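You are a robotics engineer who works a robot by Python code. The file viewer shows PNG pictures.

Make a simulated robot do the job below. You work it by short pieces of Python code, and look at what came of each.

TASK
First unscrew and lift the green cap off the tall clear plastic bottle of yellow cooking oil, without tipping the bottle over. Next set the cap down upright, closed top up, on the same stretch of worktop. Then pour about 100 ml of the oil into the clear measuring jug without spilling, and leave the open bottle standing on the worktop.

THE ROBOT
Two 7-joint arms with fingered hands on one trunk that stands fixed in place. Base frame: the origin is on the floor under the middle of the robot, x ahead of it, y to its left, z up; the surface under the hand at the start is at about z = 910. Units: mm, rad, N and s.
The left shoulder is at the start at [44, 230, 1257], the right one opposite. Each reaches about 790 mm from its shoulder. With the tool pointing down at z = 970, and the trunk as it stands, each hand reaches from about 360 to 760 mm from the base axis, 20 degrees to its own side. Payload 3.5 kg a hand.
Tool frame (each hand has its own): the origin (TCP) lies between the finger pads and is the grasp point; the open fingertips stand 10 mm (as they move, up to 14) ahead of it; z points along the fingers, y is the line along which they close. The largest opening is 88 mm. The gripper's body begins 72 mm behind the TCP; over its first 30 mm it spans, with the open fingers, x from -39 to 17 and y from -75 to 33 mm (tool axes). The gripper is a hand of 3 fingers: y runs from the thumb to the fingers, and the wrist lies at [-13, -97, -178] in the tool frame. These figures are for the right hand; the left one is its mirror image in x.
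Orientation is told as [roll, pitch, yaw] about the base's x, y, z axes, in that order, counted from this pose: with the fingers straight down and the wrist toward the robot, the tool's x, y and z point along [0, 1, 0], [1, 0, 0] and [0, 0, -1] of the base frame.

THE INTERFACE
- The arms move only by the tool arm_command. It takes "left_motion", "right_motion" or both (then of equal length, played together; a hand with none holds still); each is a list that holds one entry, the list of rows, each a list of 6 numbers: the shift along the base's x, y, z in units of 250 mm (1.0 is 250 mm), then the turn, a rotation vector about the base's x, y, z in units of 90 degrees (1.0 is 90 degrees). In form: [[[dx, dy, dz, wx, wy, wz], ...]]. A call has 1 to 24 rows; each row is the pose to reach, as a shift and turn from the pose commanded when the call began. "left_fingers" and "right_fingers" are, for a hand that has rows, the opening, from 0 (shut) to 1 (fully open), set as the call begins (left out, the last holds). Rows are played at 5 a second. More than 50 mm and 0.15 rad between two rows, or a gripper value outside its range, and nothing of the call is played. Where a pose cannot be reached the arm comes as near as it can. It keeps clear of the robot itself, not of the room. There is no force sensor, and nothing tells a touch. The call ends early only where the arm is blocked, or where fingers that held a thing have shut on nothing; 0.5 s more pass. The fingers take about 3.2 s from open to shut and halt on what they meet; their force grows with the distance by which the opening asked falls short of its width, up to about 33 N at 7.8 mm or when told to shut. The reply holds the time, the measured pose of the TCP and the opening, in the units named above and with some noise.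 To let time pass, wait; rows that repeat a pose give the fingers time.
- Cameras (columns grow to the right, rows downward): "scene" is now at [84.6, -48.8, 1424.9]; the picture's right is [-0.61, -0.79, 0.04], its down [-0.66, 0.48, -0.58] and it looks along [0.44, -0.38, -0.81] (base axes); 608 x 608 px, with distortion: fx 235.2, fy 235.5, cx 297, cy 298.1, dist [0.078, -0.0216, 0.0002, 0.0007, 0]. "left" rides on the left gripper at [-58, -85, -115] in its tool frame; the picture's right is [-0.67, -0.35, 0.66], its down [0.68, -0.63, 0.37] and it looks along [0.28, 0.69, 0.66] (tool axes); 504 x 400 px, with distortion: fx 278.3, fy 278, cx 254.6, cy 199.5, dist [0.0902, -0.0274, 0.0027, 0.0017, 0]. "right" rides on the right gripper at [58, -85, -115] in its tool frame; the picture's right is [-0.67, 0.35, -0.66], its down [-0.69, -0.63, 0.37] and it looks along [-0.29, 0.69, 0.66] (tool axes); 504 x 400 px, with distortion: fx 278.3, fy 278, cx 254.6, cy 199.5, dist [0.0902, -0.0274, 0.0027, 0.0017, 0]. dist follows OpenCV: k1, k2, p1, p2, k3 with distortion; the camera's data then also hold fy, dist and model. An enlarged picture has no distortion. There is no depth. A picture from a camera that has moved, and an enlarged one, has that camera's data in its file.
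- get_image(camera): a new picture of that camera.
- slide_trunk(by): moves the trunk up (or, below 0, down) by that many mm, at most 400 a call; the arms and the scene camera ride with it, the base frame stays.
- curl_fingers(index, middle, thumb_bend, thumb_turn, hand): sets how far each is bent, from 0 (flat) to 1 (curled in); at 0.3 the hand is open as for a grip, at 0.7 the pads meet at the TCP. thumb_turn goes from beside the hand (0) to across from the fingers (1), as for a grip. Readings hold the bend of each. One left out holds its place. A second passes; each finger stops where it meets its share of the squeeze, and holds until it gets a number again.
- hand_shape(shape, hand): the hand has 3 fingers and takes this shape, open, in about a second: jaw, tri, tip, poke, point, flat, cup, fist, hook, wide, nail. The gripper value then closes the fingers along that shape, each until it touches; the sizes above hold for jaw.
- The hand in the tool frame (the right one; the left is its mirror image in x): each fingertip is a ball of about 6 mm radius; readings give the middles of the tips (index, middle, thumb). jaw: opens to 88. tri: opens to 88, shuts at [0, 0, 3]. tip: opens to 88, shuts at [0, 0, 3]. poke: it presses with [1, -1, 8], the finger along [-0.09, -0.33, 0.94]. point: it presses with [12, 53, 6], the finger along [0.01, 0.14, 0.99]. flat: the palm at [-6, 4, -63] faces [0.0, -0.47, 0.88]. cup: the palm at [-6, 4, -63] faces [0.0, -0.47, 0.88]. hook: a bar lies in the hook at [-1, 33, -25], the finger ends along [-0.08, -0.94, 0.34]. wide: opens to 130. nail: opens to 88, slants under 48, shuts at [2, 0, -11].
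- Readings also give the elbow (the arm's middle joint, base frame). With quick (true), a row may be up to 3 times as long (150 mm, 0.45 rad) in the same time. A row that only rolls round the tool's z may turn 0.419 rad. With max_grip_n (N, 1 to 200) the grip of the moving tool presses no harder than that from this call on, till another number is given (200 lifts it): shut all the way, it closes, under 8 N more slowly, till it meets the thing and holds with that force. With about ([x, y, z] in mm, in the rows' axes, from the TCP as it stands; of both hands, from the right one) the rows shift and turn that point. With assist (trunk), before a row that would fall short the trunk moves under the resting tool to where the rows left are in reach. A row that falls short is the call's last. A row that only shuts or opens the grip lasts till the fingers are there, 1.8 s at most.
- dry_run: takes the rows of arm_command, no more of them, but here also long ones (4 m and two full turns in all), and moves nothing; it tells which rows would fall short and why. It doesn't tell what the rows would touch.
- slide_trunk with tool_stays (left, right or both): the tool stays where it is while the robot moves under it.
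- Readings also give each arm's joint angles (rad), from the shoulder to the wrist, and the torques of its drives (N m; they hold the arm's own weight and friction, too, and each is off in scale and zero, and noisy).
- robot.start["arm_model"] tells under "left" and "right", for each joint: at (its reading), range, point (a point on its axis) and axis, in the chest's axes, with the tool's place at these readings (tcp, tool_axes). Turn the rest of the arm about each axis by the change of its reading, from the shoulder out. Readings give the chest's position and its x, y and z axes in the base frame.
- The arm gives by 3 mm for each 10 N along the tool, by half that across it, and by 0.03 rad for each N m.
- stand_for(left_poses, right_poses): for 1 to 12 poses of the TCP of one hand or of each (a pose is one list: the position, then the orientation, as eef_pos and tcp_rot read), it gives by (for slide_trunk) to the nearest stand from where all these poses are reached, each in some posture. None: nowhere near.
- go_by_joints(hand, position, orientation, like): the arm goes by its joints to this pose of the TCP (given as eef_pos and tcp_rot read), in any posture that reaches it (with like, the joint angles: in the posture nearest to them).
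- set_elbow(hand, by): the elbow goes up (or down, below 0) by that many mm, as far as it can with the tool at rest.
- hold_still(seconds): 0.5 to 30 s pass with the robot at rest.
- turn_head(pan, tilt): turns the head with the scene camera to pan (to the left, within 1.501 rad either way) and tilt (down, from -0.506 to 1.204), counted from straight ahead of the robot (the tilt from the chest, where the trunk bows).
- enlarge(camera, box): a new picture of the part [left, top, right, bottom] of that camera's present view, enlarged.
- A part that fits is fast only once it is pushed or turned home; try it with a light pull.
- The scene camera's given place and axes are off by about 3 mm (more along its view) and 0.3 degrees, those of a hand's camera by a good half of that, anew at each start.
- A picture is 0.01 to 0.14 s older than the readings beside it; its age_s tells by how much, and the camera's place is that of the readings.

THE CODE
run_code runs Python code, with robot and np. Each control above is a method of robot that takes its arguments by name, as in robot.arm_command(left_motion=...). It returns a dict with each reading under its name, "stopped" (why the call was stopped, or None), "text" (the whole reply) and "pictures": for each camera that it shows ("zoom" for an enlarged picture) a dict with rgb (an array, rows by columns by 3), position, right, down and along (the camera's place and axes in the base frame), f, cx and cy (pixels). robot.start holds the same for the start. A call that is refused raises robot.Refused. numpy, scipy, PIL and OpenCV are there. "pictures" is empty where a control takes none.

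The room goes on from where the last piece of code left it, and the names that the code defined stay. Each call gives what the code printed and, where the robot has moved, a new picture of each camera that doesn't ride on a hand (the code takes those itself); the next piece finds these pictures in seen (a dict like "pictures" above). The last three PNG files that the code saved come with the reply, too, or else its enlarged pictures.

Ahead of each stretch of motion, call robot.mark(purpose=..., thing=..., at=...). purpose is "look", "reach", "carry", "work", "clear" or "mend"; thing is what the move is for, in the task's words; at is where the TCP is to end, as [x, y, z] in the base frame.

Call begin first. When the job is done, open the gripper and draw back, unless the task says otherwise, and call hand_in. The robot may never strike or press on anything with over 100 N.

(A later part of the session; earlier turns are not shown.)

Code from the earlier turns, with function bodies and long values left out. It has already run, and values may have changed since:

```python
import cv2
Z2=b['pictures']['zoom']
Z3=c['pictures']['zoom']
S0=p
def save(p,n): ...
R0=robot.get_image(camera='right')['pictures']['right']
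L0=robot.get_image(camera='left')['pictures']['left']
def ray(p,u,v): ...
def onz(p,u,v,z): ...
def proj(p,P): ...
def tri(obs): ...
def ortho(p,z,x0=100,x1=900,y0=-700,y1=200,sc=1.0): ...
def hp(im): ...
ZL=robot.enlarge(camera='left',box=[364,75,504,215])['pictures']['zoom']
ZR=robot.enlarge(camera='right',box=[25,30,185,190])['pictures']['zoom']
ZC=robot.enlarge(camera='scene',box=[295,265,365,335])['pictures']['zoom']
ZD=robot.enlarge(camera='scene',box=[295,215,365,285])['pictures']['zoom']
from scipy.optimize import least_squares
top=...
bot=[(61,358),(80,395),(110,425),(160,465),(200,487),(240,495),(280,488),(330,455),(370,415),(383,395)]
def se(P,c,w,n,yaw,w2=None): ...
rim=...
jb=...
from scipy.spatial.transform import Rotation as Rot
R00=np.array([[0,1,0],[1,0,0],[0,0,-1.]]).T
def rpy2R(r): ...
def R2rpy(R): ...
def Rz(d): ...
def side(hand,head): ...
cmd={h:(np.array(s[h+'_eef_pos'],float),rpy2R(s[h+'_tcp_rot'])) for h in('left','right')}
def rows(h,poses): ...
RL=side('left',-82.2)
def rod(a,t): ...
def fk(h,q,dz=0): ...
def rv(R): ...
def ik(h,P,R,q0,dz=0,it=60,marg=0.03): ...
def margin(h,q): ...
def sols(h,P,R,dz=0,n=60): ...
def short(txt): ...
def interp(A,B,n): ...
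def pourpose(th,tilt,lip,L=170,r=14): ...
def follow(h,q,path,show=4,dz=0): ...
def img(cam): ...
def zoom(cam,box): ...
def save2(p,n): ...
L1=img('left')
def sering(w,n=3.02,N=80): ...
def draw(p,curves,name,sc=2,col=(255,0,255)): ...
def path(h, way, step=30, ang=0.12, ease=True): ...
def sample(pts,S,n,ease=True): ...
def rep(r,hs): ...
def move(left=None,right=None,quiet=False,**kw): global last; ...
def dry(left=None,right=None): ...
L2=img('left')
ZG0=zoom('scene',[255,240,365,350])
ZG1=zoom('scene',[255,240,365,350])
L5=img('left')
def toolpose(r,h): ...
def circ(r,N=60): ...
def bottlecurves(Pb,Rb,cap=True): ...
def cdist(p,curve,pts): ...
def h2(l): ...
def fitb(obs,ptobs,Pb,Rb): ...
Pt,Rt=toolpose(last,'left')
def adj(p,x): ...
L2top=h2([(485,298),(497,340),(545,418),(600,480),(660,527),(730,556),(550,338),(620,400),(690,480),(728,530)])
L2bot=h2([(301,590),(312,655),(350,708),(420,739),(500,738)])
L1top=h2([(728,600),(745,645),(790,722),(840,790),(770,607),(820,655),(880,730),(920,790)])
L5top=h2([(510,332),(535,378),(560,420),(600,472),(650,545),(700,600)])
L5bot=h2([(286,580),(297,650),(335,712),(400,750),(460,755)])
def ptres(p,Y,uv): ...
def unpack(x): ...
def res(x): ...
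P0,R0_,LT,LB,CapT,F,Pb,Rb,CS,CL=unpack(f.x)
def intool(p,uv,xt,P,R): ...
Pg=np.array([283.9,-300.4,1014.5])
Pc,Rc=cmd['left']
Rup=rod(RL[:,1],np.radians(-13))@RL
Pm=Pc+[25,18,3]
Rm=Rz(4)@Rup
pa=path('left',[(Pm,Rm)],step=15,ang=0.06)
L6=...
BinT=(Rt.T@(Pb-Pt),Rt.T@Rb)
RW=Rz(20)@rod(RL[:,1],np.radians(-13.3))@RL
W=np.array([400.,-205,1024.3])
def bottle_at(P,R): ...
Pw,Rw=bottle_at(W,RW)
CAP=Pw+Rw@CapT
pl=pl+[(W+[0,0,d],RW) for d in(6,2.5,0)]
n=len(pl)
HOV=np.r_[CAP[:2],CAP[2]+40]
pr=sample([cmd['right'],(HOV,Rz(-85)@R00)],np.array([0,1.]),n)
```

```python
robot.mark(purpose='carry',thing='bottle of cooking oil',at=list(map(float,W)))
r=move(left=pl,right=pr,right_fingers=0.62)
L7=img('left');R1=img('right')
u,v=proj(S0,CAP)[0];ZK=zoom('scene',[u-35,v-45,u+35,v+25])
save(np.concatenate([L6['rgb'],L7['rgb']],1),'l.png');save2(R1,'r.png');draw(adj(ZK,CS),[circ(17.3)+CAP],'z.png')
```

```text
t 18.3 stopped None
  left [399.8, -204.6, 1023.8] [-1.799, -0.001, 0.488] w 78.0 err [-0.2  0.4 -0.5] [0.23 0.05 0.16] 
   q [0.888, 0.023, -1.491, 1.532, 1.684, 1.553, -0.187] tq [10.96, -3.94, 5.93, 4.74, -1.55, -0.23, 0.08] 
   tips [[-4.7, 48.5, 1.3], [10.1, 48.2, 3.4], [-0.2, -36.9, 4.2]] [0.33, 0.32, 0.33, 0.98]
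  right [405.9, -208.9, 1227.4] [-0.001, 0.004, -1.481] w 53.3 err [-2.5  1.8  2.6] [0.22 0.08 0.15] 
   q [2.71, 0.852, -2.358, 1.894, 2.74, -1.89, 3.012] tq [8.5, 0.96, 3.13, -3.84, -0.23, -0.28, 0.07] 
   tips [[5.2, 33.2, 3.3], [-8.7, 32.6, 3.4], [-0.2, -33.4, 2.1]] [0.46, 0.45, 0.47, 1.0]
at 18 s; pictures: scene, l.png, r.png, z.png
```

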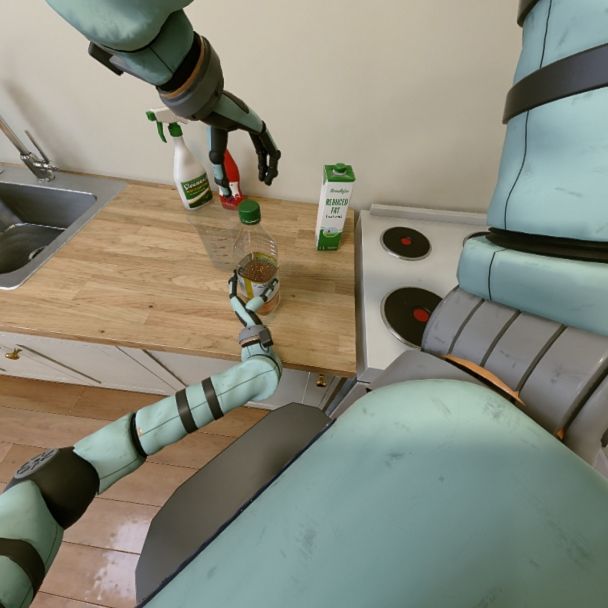

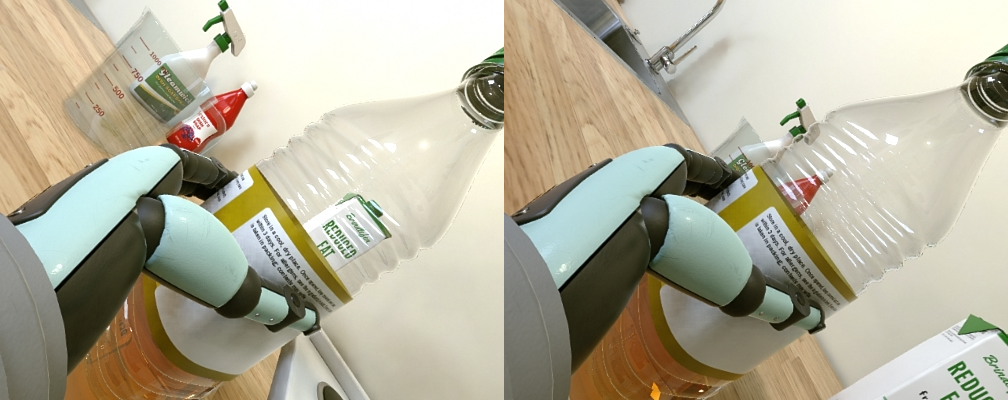

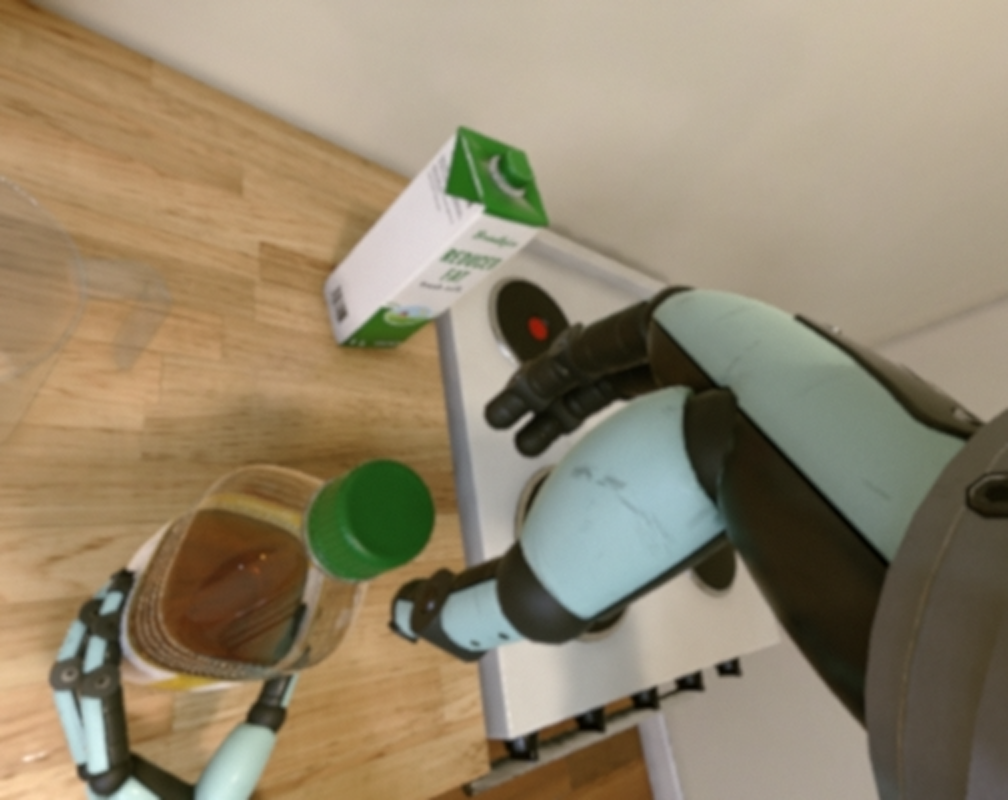

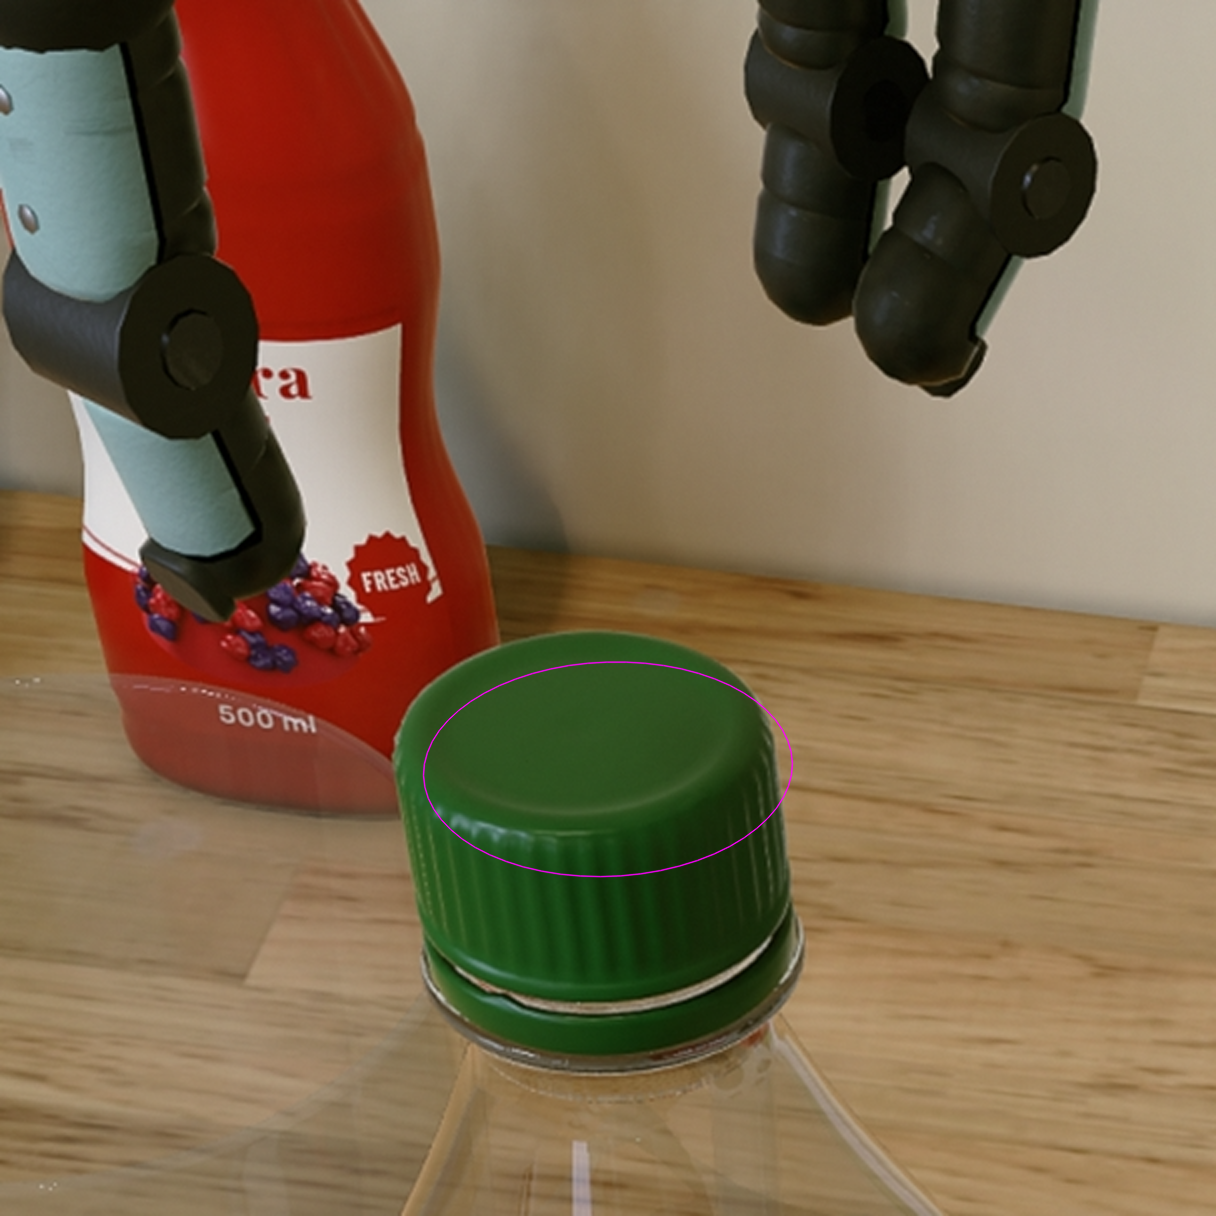

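```python
ZR1=zoom('right',[140,170,290,320])
Pr,Rr=toolpose(last,'right')
tips=np.array(last['right_fingertips'])@Rr.T+Pr
print('tips scene raw',proj(ZK,tips)*2,'adj',proj(adj(ZK,CS),tips)*2,'right',proj(R1,tips)*2)
print(tri([(ZK,*h2((585,727))),(R1,*h2((391,510)))]),tri([(adj(ZK,CS),*h2((585,727))),(R1,*h2((391,510)))]))
views=dict(Z3=Z3,L0=L0,R0=R0,L1=L1,R1=R1,L2=L2)
ims=[ortho(q,902,250,750,-520,0,1.0) for q in views.values()]
save(np.concatenate([np.concatenate(ims[:3],1),np.concatenate(ims[3:],1)],0),'o.png');save2(ZR1,'r.png')
print(last['text'])
```

```text
tips scene raw [[816.581 249.117]
 [906.498 314.748]
 [230.401 513.955]] adj [[819.133 239.153]
 [910.076 305.396]
 [221.363 501.122]] right [[506.066 413.394]
 [534.169 443.83 ]
 [423.714 614.216]]
(array([ 414.019, -211.316, 1186.029]), [0.0, 0.0]) (array([ 413.908, -211.557, 1185.611]), [0.0, 0.0])
time_s: 18.3
left_eef_pos: [399.8, -204.6, 1023.8]
left_tcp_rot: [-1.799, -0.001, 0.488]
left_grip_width: 78.0
left_shape: wide
left_bend: [0.33, 0.32, 0.33, 0.98]
left_fingertips: [[-4.7, 48.5, 1.3], [10.1, 48.2, 3.4], [-0.2, -36.9, 4.2]]
left_joint angles: [0.888, 0.023, -1.491, 1.532, 1.684, 1.553, -0.187]
left_joint torques: [10.96, -3.94, 5.93, 4.74, -1.55, -0.23, 0.08]
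left_elbow: [253.0, 185.2, 1015.6]
right_eef_pos: [405.9, -208.9, 1227.4]
right_tcp_rot: [-0.001, 0.004, -1.481]
right_grip_width: 53.3
right_shape: jaw
right_bend: [0.46, 0.45, 0.47, 1.0]
right_fingertips: [[5.2, 33.2, 3.3], [-8.7, 32.6, 3.4], [-0.2, -33.4, 2.1]]
right_joint angles: [2.71, 0.852, -2.358, 1.894, 2.74, -1.89, 3.012]
right_joint torques: [8.5, 0.96, 3.13, -3.84, -0.23, -0.28, 0.07]
right_elbow: [187.2, -293.1, 1515.5]
left joints allow a turn about the tool's z of: [6.283, -1.222]
right joints allow a turn about the tool's z of: [0.0, -2.967]
trunk travel left (down, up): [-301.0, 154.0]
chest position: [-6.7, -1.0, 1225.5]
chest axes: [[0.9977, 0.0001, -0.067], [0.0, 1.0, 0.001], [0.067, -0.001, 0.9977]]
head pan, tilt: [-0.66, 0.897]
at 18 s; pictures: o.png, r.png
```

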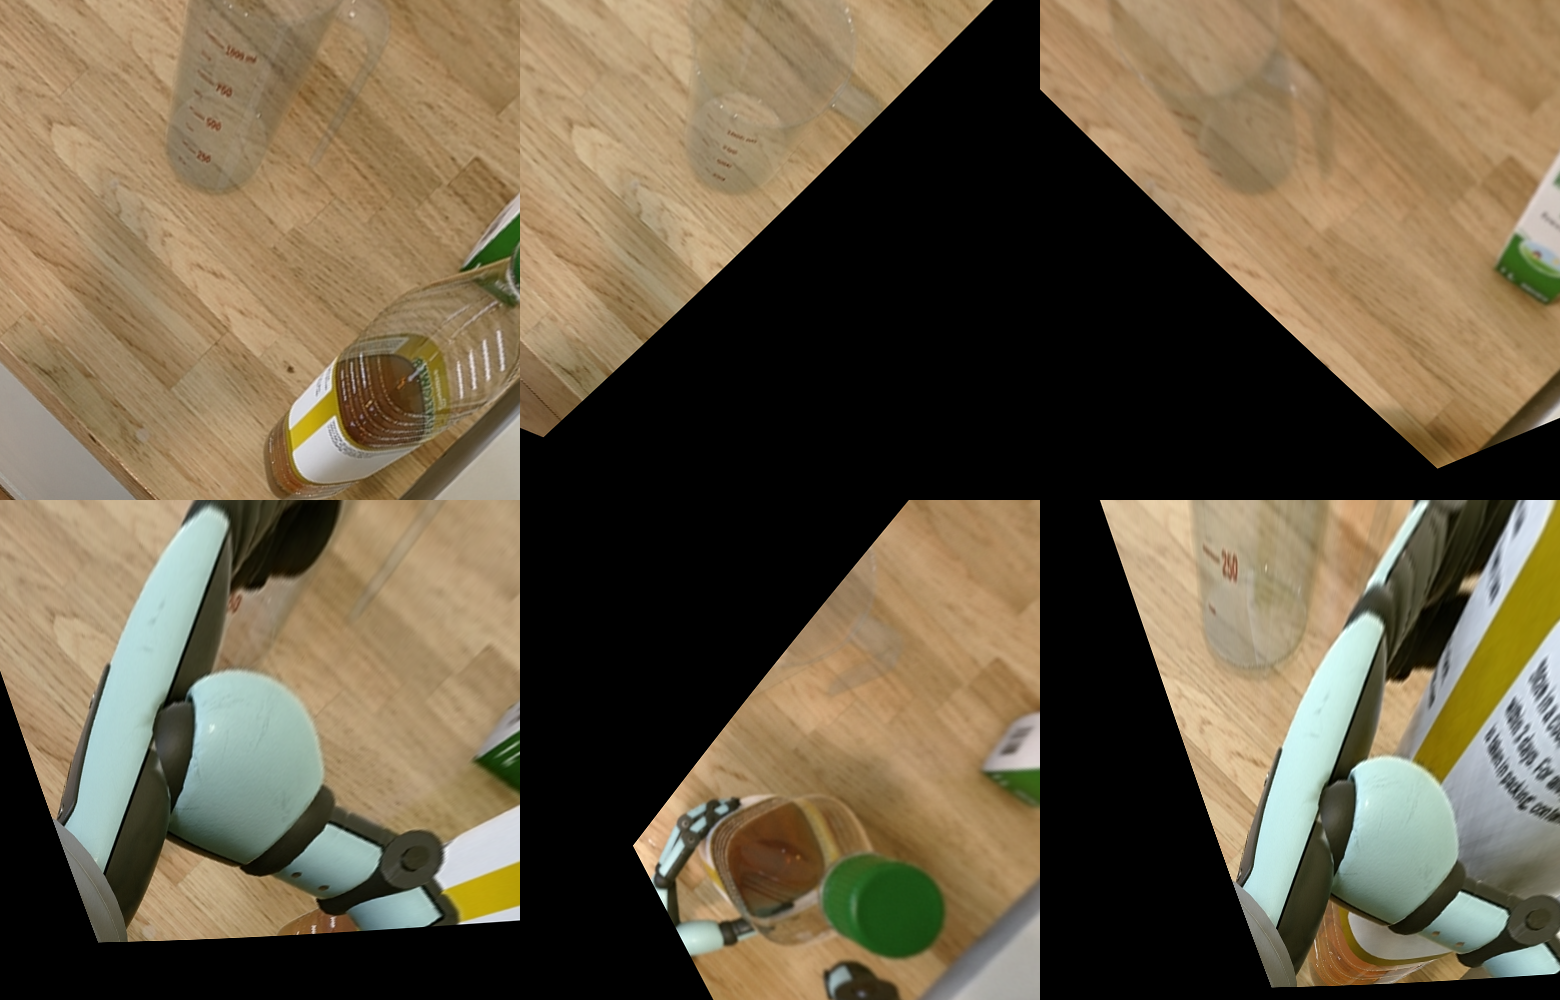

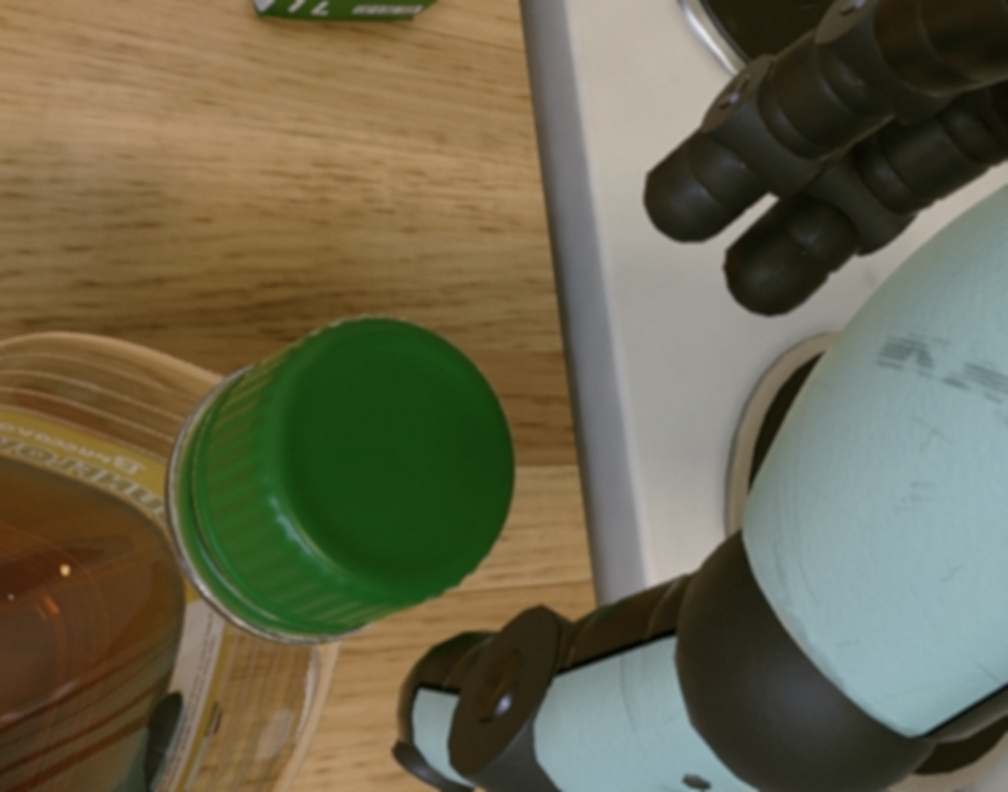

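```python
V={'Z3':(Z3,'s'),'L0':(L0,'l'),'R0':(R0,'r'),'L1':(L1,'l'),'R1':(R1,'r'),'L2':(L2,'l'),'L7':(L7,'l'),'L6':(L6,'l')}
X0,X1,Y0,Y1=200,900,-600,200;zp=907
O={k:ortho(v[0],zp,X0,X1,Y0,Y1,1.0) for k,v in V.items()}
def woodmask(im):
    hsv=cv2.cvtColor(im,cv2.COLOR_RGB2HSV);return (hsv[...,0]>8)&(hsv[...,0]<24)&(hsv[...,1]>55)&(hsv[...,1]<175)&(hsv[...,2]>70)
H={k:hp(v) for k,v in O.items()};M={k:woodmask(v) for k,v in O.items()}
mt=[];hw=30;sr=14
ks=list(V)
for ia,ka in enumerate(ks):
  for kb in ks[ia+1:]:
    if np.linalg.norm(V[ka][0]['position']-V[kb][0]['position'])<120: continue
    c=0
    for i in range(hw+sr,X1-X0-hw-sr,35):
      for j in range(hw+sr,Y1-Y0-hw-sr,35):
        big=(slice(i-hw-sr,i+hw+sr),slice(j-hw-sr,j+hw+sr))
        if M[ka][big].mean()<0.99 or M[kb][big].mean()<0.99: continue
        cc=cv2.matchTemplate(H[kb][big],H[ka][i-hw:i+hw,j-hw:j+hw],cv2.TM_CCOEFF_NORMED)
        _,mx,_,(u,v)=cv2.minMaxLoc(cc)
        if mx<0.8 or min(u,v)<1 or max(u,v)>2*sr-1: continue
        g=np.array([cc[v+1,u]-cc[v-1,u],cc[v,u+1]-cc[v,u-1]])/2
        Hs=np.array([[cc[v+1,u]+cc[v-1,u]-2*mx,(cc[v+1,u+1]+cc[v-1,u-1]-cc[v+1,u-1]-cc[v-1,u+1])/4],[0,cc[v,u+1]+cc[v,u-1]-2*mx]]);Hs[1,0]=Hs[0,1]
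        d=-np.linalg.solve(Hs,g)
        if np.abs(d).max()>1.5: continue
        A=np.array([X1-i,Y1-j,zp]);B=np.array([X1-(i+v-sr+d[0]),Y1-(j+u-sr+d[1]),zp])
        mt.append((ka,kb,A,B));c+=1
    if c:print(ka,kb,c,end='; ')
def camdir(p,A):
    B=np.stack([p['right'],p['down'],p['along']],1);return B.T@(A-p['position'])
dirs=[(ka,kb,camdir(V[ka][0],A),camdir(V[kb][0],B)) for ka,kb,A,B in mt]
def hit(p,d,z):
    r=d[0]*p['right']+d[1]*p['down']+d[2]*p['along'];return (p['position']+r*(z-p['position'][2])/r[2])[:2]
tipR=np.array([[5,33,3.2],[-8.7,33,3.2]])@Rr.T+Pr
def res(x):
    cal=dict(s=x[1:7],l=x[7:13],r=x[13:19]);A={k:adj(p,cal[c]) for k,(p,c) in V.items()};o=[]
    for ka,kb,da,db in dirs: o+=list((hit(A[ka],da,x[0])-hit(A[kb],db,x[0]))/3)
    t=ptres(adj(ZK,cal['s']),tipR[0],h2((817,262)))+ptres(adj(ZK,cal['s']),tipR[1],h2((917,320)))+ptres(adj(ZR1,cal['r']),tipR[0],h2((688,198)))+ptres(adj(ZR1,cal['r']),tipR[1],h2((770,270)))
    return o+list(np.array(t)/0.7)+list(cal['s']/[2,2,4,.004,.004,.004])+list(cal['l']/[1.3,1.3,2.4,.003,.003,.003])+list(cal['r']/[1.3,1.3,2.4,.003,.003,.003])
f=least_squares(res,np.r_[907,np.zeros(18)],x_scale=np.r_[1,[1,1,1,.01,.01,.01]*3],loss='soft_l1');print('\n',f.x[0],f.x[1:].reshape(3,6)*[1,1,1,1000,1000,1000],np.median(np.abs(f.fun))*3)
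CAL=dict(scene=f.x[1:7],left=f.x[7:13],right=f.x[13:19])
print(tri([(adj(ZK,CAL['scene']),*h2((585,727))),(adj(ZR1,CAL['right']),*h2((400,452)))]))
u,v=proj(S0,Pw+[0,0,150])[0];ZW=zoom('scene',[u-60,v-70,u+60,v+50]);save2(ZW,'z.png')
ZR2=zoom('right',[45,205,225,355]);save2(ZR2,'r.png')
```

```text
Z3 L0 77; Z3 R0 61; Z3 L1 46; Z3 R1 23; Z3 L7 17; Z3 L6 6; L0 R0 34; L0 L1 30; L0 L2 1; L0 L7 24; L0 L6 7; R0 L1 37; R0 R1 24; R0 L2 2; R0 L7 6; R0 L6 6; L1 R1 19; L1 L6 7; 
 912.807271899974 [[-0.314 -2.603  6.264  3.541 -0.52  -3.789]
 [ 0.918 -1.513  0.149 -0.235  1.858  2.694]
 [ 1.406  0.281 -3.682 -1.165  3.085  0.37 ]] 0.37866296216509454
(array([ 412.592, -210.574, 1188.439]), [0.4, 0.4])
at 18 s; pictures: z.png, r.png
```

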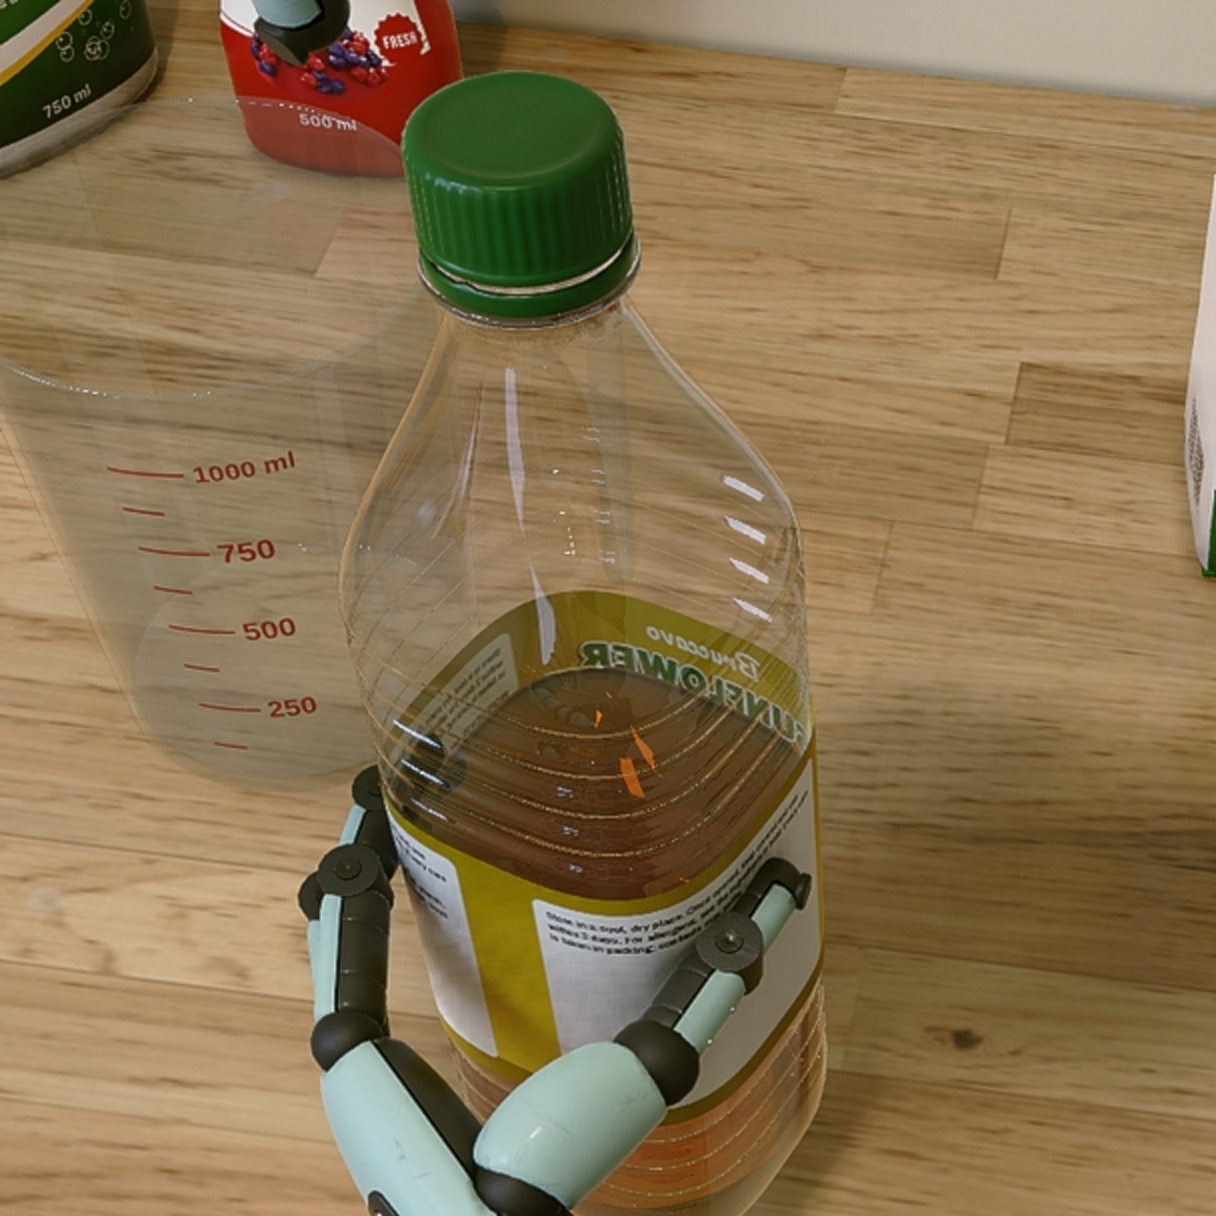

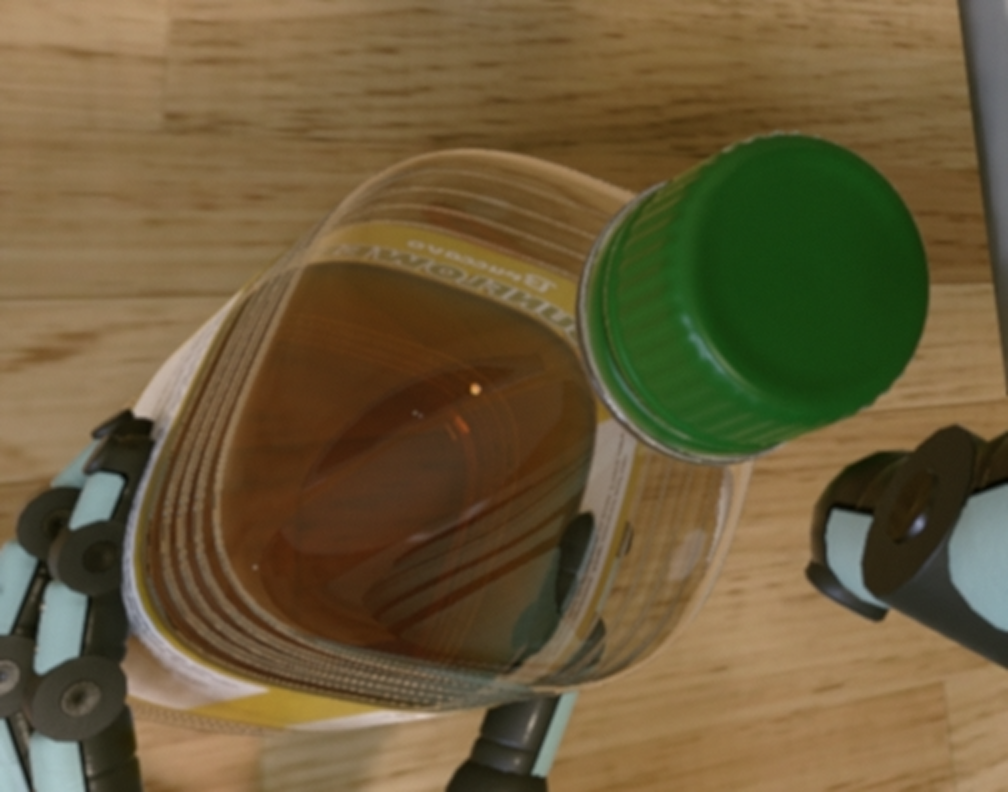

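```python
ZT=912.8
cS=lambda p:adj(p,CAL['scene']);cL=lambda p:adj(p,CAL['left']);cR=lambda p:adj(p,CAL['right'])
Wtop=h2([(385,775),(420,822),(500,868),(560,892),(610,900),(680,885),(750,828),(805,760),(440,675),(510,615),(580,590),(650,603),(740,640)]);Wbot=h2([(450,1040),(520,1082),(690,1115),(760,1060),(815,985)])
Rtop=h2([(250,285),(210,345),(165,460),(145,550),(160,615),(230,672),(330,698),(350,224),(420,226),(500,250),(570,278),(640,470),(620,580)])
def unpack(x):
    cx,cy,yaw,w,n,z1,z2,zc=x[:8];F=x[8:11]
    return np.array([cx,cy,ZT]),Rz(yaw),sering(w,n,120)+[0,0,z1],sering(w,n,120)+[0,0,z2],np.array([0,0,zc]),F,x[11:14],Rot.from_rotvec(x[14:17]).as_matrix()
def res(x):
    P0,R0_,T,B,Cp,F,P1,R1_=unpack(x);o=[]
    for p,c,pts in [(cS(ZC),T,top),(cS(ZC),B,bot),(cL(L2),T,L2top),(cL(L2),B,L2bot),(cL(L1),T,L1top)]: o+=list(cdist(p,c@R0_.T+P0,pts))
    for p,c,pts in [(cS(ZW),T,Wtop),(cS(ZW),B,Wbot),(cL(L7),T,L5top+[0,-1]),(cL(L7),B,L5bot),(cR(ZR2),T,Rtop)]: o+=list(cdist(p,c@R1_.T+P1,pts))
    o+=ptres(cS(ZD),R0_@Cp+P0,(380,101))+ptres(cS(ZK),R1_@Cp+P1,h2((585,722)))+ptres(cR(ZR1),R1_@Cp+P1,h2((402,452)))
    o+=ptres(cS(ZC),R0_@F+P0,(193,311))+ptres(cL(L1),R0_@F+P0,h2((801,747)))+ptres(cL(L2),R0_@F+P0,h2((501,421)))+ptres(cS(ZW),R1_@F+P1,h2((546,914)))
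    return o
x0=np.r_[284,-298,7.8,40.7,3,134,55,273,-14,41,128,408,-211,913,rv(Rw)]
f=least_squares(res,x0,x_scale=np.r_[np.ones(14),[.01]*3]);print(f.x,np.sqrt(np.mean(f.fun**2)))
P0,R0_,LT,LB,CapT,F,Pb,Rb=unpack(f.x);BW=f.x[3]
print(Pb,Rb[:,2],'cap',Pb+Rb@CapT)
Pt,Rt=toolpose(last,'left');BinT=(Rt.T@(Pb-Pt),Rt.T@Rb);print('tcp in bottle',Rb.T@(Pt-Pb),BinT[1])
cf={0:cS,1:cL,2:cR}
def res(x): return [np.linalg.norm(onz(cf[k](p),*q,x[2])[:2]-x[:2])-x[3] for k,(p,l) in rim.items() for q in l]
r_=least_squares(res,[600,-210,1055,58]);print('rim',r_.x,np.std(r_.fun));JR=r_.x
def res(x): return [np.linalg.norm(onz(cf[k](p),*q,x[2])[:2]-x[:2])-x[3] for k,(p,l) in jb.items() for q in l]
r_=least_squares(res,[600,-210,910,48]);print('base',r_.x,np.std(r_.fun))
print('1000',tri([(cS(Z2),251,331),(cL(ZL),286,273),(cL(L2),*h2((240,17)))]),'250',tri([(cS(Z2),293,460),(cL(ZL),318,326),(cL(L2),*h2((168,161)))]),'125',tri([(cS(Z2),286,480.5),(cL(ZL),310,336.5),(cL(L2),*h2((146,175)))]))
print('spout',tri([(cS(Z2),88,209),(cL(ZL),125,210),(cR(ZR),218,34)]))
CAP=Pb+Rb@CapT
draw(cS(ZK),[circ(17.5)+CAP-[0,0,d] for d in(0,3,17,23)],'z.png')
```

```text
[ 288.605 -299.857    7.075   40.666    2.968  133.02    55.947  275.251  -14.845   41.74   128.043  408.957 -209.989  913.082    0.007    0.01
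    0.43 ] 1.0782735688815368
[ 408.957 -209.989  913.082] [ 0.011 -0.005  1.   ] cap [ 412.063 -211.344 1188.312]
tcp in bottle [ -6.98    9.735 110.58 ] [[ 0.022 -0.235 -0.972]
 [ 0.998  0.058  0.009]
 [ 0.054 -0.97   0.236]]
rim [ 599.338 -213.774 1055.552   58.946] 1.224668832884386
base [ 598.282 -214.393  915.326   49.602] 1.3865978320680468
1000 (array([ 548.445, -181.172, 1034.722]), [0.5, 0.5, 0.1]) 250 (array([ 553.774, -184.569,  949.597]), [0.2, 1.3, 1.3]) 125 (array([ 558.783, -179.59 ,  933.895]), [0.2, 1.4, 1.3])
spout (array([ 631.128, -152.087, 1058.359]), [0.4, 1.5, 1.2])
at 18 s; pictures: z.png
```

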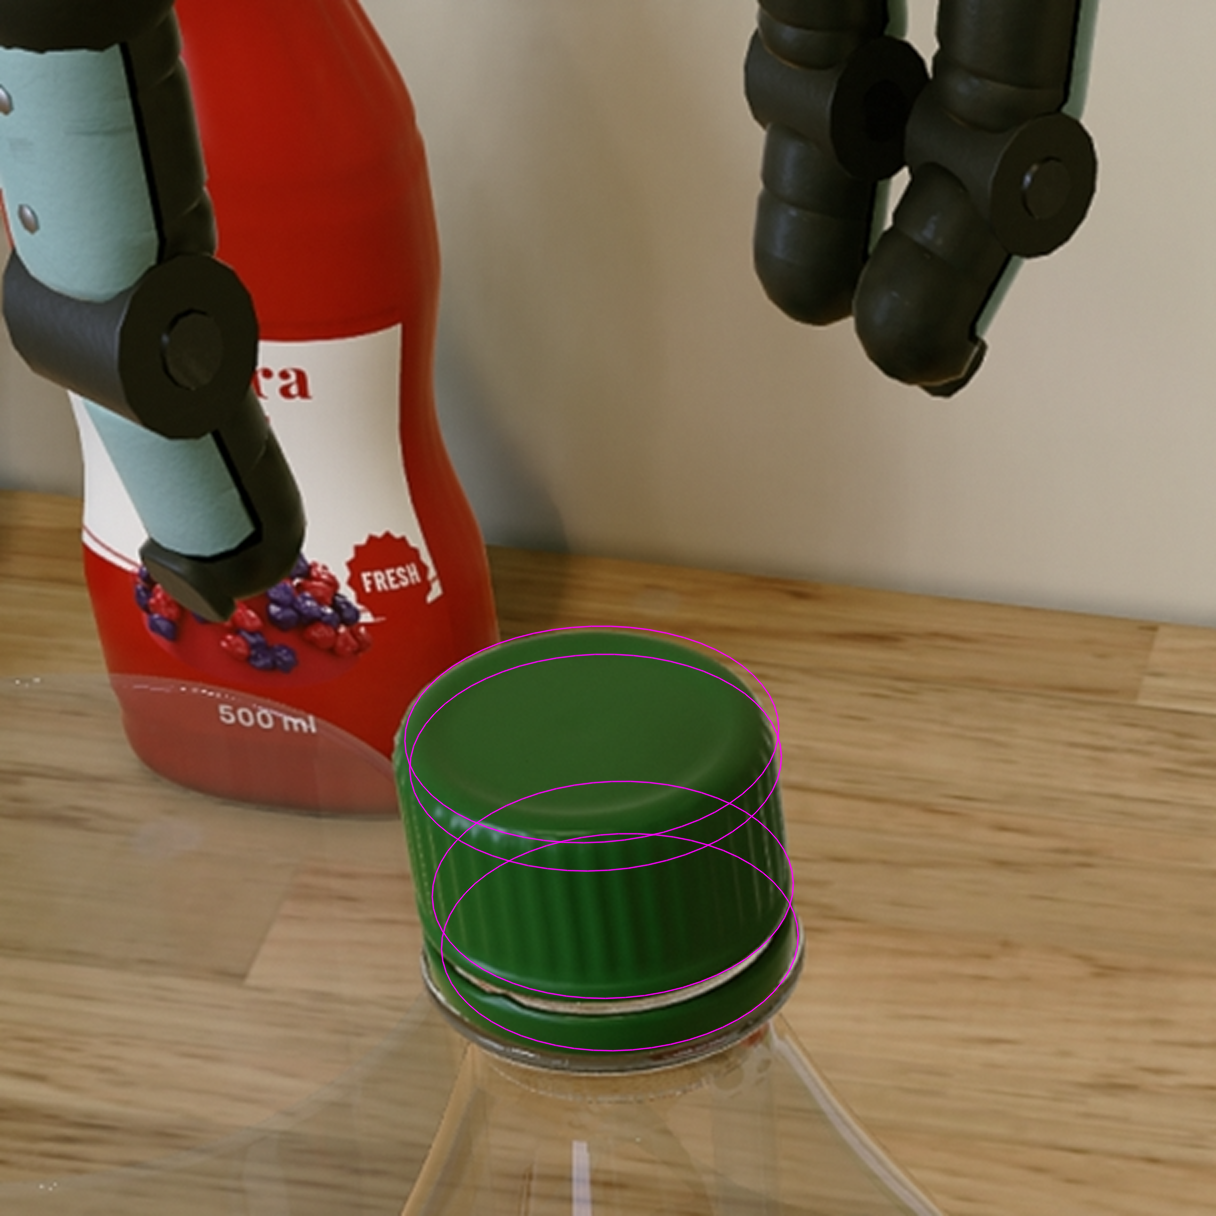

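```python
CC=np.array([412.0,-210.5,1182.0]);OFF=np.array([-1.2,0,0])
def cappose(y,dz=0):
    R=Rz(y)@R00;return (CC+[0,0,dz]-R@OFF,R)
robot.mark(purpose='reach',thing='green cap',at=list(map(float,CC)))
pr=path('right',[cappose(-76)],step=11);n=len(pr)
W2=W-[0,0,2.5]
pl=[(W-[0,0,min(2.5,1.0*(i+1))],RW) for i in range(n)]
r=move(left=pl,right=pr)
u,v=proj(S0,CAP)[0];KB=[u-30,v-30,u+30,v+30];ZK2=zoom('scene',KB);ZR3=zoom('right',[170,170,320,320])
draw(cS(ZK2),[circ(18)+CC+[0,0,4.5-d] for d in(2,17)],'z.png',sc=1);draw(cR(ZR3),[circ(18)+CC+[0,0,4.5-d] for d in(2,17)],'r.png')
```

```text
t 20.6 stopped None
  left [400.6, -203.8, 1023.0] [-1.799, -0.003, 0.488] w 78.4 err [0.6 1.2 1.2] [ 0.28 -0.05  0.16] 
   q [0.887, 0.021, -1.492, 1.527, 1.682, 1.552, -0.183] tq [9.07, -2.08, 4.66, 2.81, -0.36, 0.1, -0.03] 
   tips [[-4.9, 48.2, 0.7], [10.1, 48.2, 3.4], [-0.2, -36.9, 4.2]] [0.33, 0.32, 0.33, 0.98]
  right [411.3, -208.0, 1182.9] [-0.001, 0.003, -1.326] w 53.3 err [-1.9  2.2  0.9] [0.15 0.1  0.03] 
   q [2.613, 0.89, -2.306, 2.004, 2.517, -1.756, 2.967] tq [9.21, 1.39, 3.64, -3.34, -0.17, -0.29, 0.05] 
   tips [[5.2, 33.2, 3.3], [-8.7, 32.6, 3.4], [-0.2, -33.4, 2.1]] [0.46, 0.45, 0.47, 1.0]
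at 21 s; pictures: scene, z.png, r.png
```

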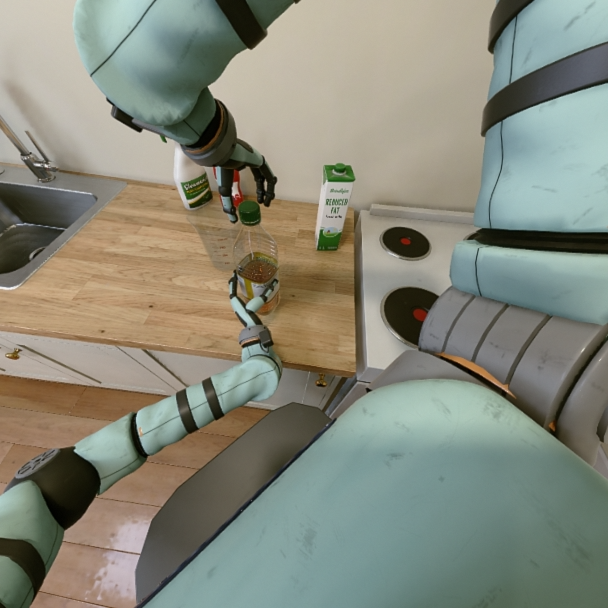

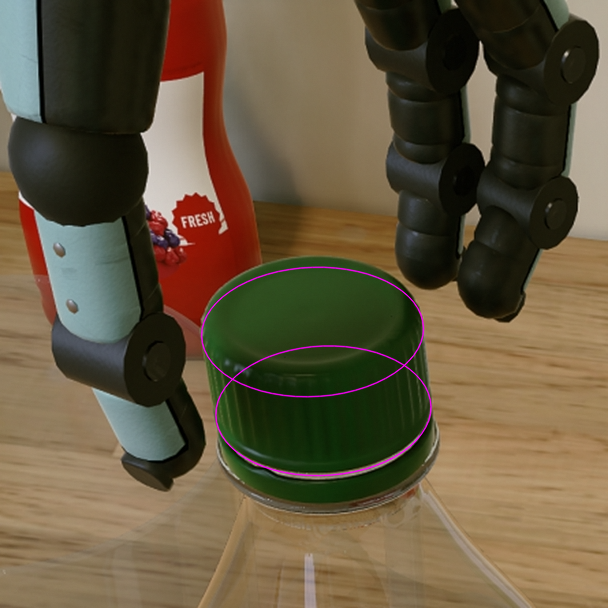

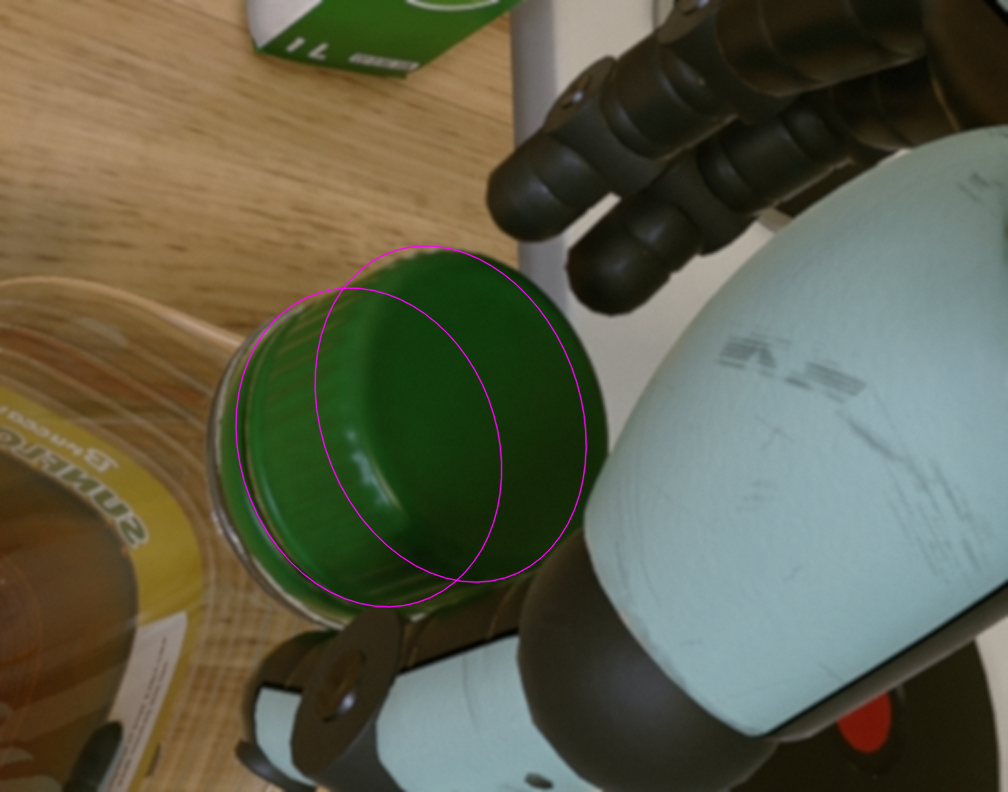

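```python
CC=np.array([411.4,-209.9,1182.0])
robot.mark(purpose='work',thing='green cap',at=list(map(float,CC)))
r=move(right=[cmd['right']],right_fingers=0.0)
A1=zoom('scene',KB);B1=zoom('right',[170,170,320,320]);La=img('left')
r=move(right=[cappose(y) for y in(-73,-68,-61,-53,-45)])
rep(r,['left'])
A2=zoom('scene',KB);B2=zoom('right',[170,170,320,320]);Lb=img('left')
def cat(l,n): save(np.concatenate([np.asarray(p['rgb']) for p in l],1),n)
cat([A1,A2],'z.png');cat([B1,B2],'r.png');cat([La,Lb],'l.png')
```

```text
t 22.4 stopped None
  right [411.6, -208.4, 1182.4] [-0.001, 0.002, -1.329] w 23.9 err [-1.6  1.8  0.4] [ 0.1   0.08 -0.15] 
   q [2.613, 0.89, -2.307, 2.004, 2.515, -1.756, 2.967] tq [9.7, 0.87, 3.8, -3.69, -0.36, -0.29, 0.06] 
   tips [[6.2, 18.9, 3.0], [-10.3, 18.7, 2.9], [-1.1, -20.8, 2.1]] [0.57, 0.59, 0.6, 1.0]
t 23.8 stopped None
  right [411.5, -208.1, 1182.6] [-0.003, -0.002, -0.798] w 23.4 err [-0.7  1.   0.6] [-0.2   0.04 -0.72] 
   q [2.538, 1.126, -2.138, 2.197, 2.159, -1.682, 2.627] tq [9.22, -1.3, 5.64, -3.31, -0.61, 0.13, -0.14] 
   tips [[3.5, 20.8, 4.0], [-9.6, 14.6, 2.4], [10.9, -20.4, 2.5]] [0.56, 0.62, 0.57, 0.94]
t 23.8 stopped None
  left [401.3, -204.6, 1023.4] [-1.798, -0.002, 0.501] w 85.4 err [1.3 0.4 1.6] [0.3  0.03 0.91] 
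   q [0.881, 0.016, -1.485, 1.525, 1.679, 1.564, -0.197] tq [8.46, -4.58, 2.98, 3.86, -0.69, -0.84, -0.13] 
   tips [[-5.2, 50.4, 0.1], [9.6, 49.8, 3.5], [-1.7, -36.3, 4.1]] [0.32, 0.31, 0.33, 0.98]
at 24 s; pictures: scene, z.png, r.png, l.png
```

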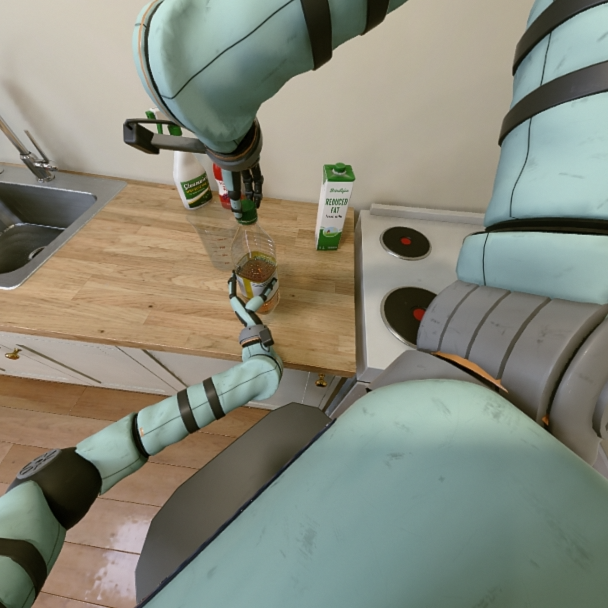

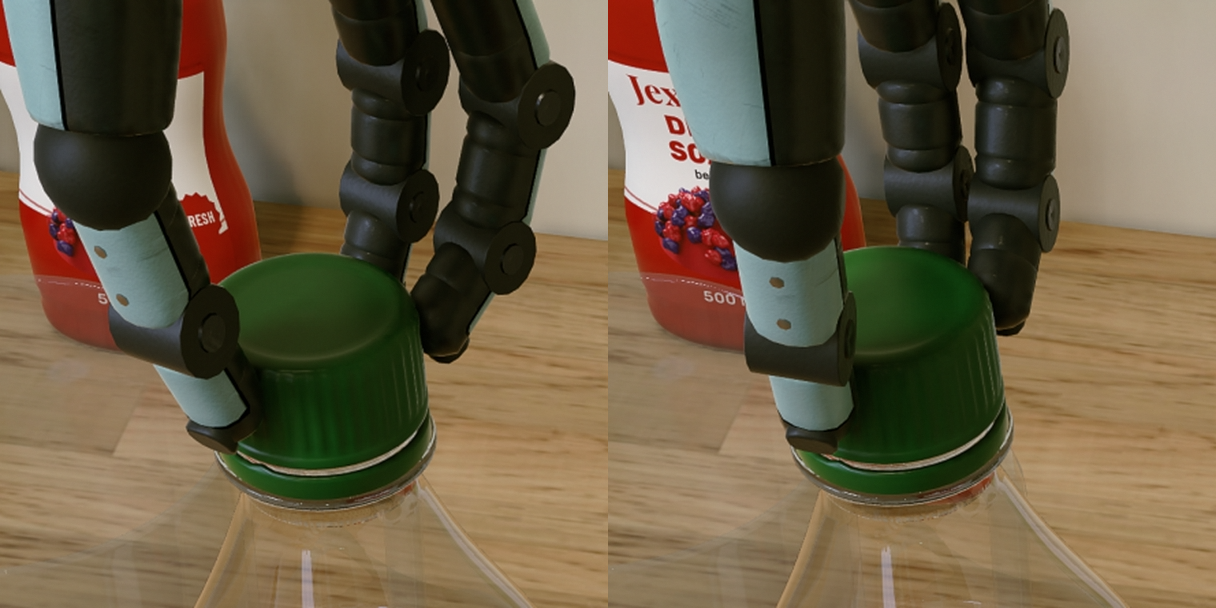

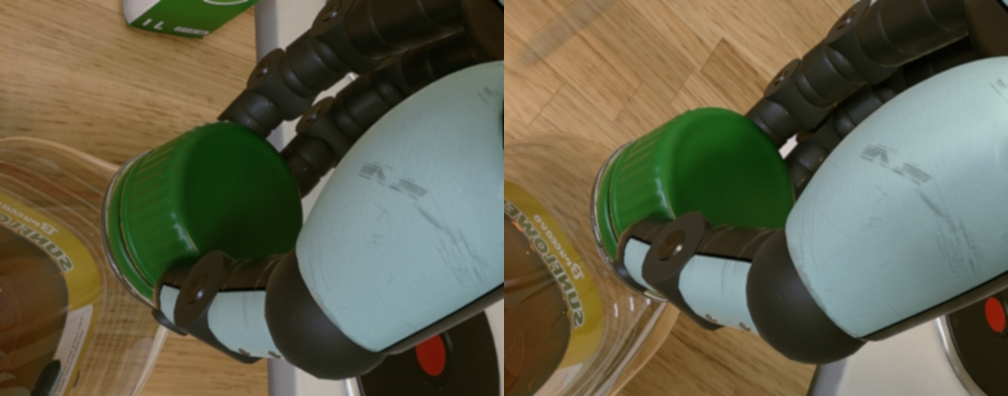

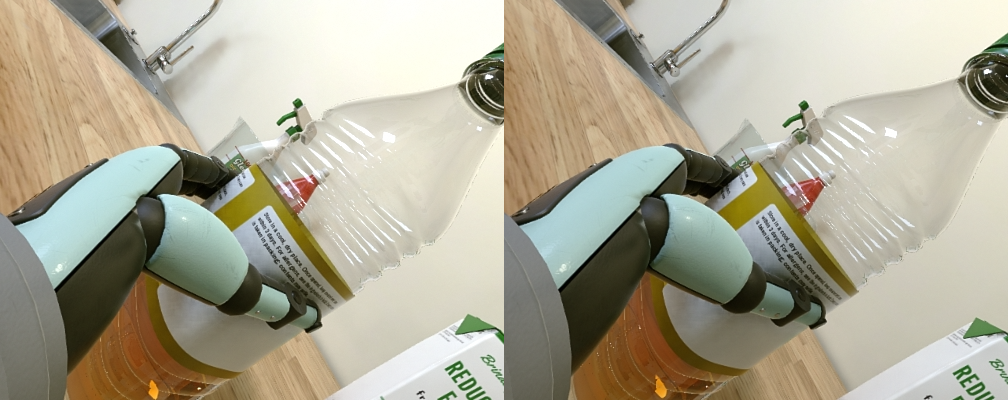

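```python
r=move(right=[cappose(y) for y in(-40,-34,-28)])
rep(r,['left'])
A3=zoom('scene',KB);B3=zoom('right',[170,170,320,320]);Lc=img('left')
cat([A2,A3],'z.png');cat([B2,B3],'r.png');cat([Lb,Lc],'l.png')
```

```text
t 24.9 stopped None
  right [410.6, -206.5, 1181.6] [0.005, -0.007, -0.486] w 20.9 err [-1.4  2.3 -0.4] [ 0.07 -0.49  0.16] 
   q [2.463, 1.276, -2.04, 2.286, 1.97, -1.587, 2.339] tq [8.64, -0.63, 5.41, -2.13, 0.1, -0.48, -0.1] 
   tips [[9.1, 13.1, 1.8], [-7.2, 20.5, 3.1], [-20.4, -17.0, -1.9]] [0.64, 0.57, 0.6, 1.0]
t 24.9 stopped None
  left [401.0, -207.1, 1023.5] [-1.799, -0.002, 0.489] w 78.3 err [ 1.  -2.1  1.7] [0.25 0.   0.22] 
   q [0.887, 0.017, -1.491, 1.527, 1.681, 1.557, -0.19] tq [8.79, -0.1, 4.81, 2.33, 0.09, 0.64, 0.05] 
   tips [[-5.0, 47.8, 0.3], [9.2, 48.1, 3.9], [1.1, -37.5, 4.2]] [0.33, 0.32, 0.33, 0.99]
at 25 s; pictures: scene, z.png, r.png, l.png
```

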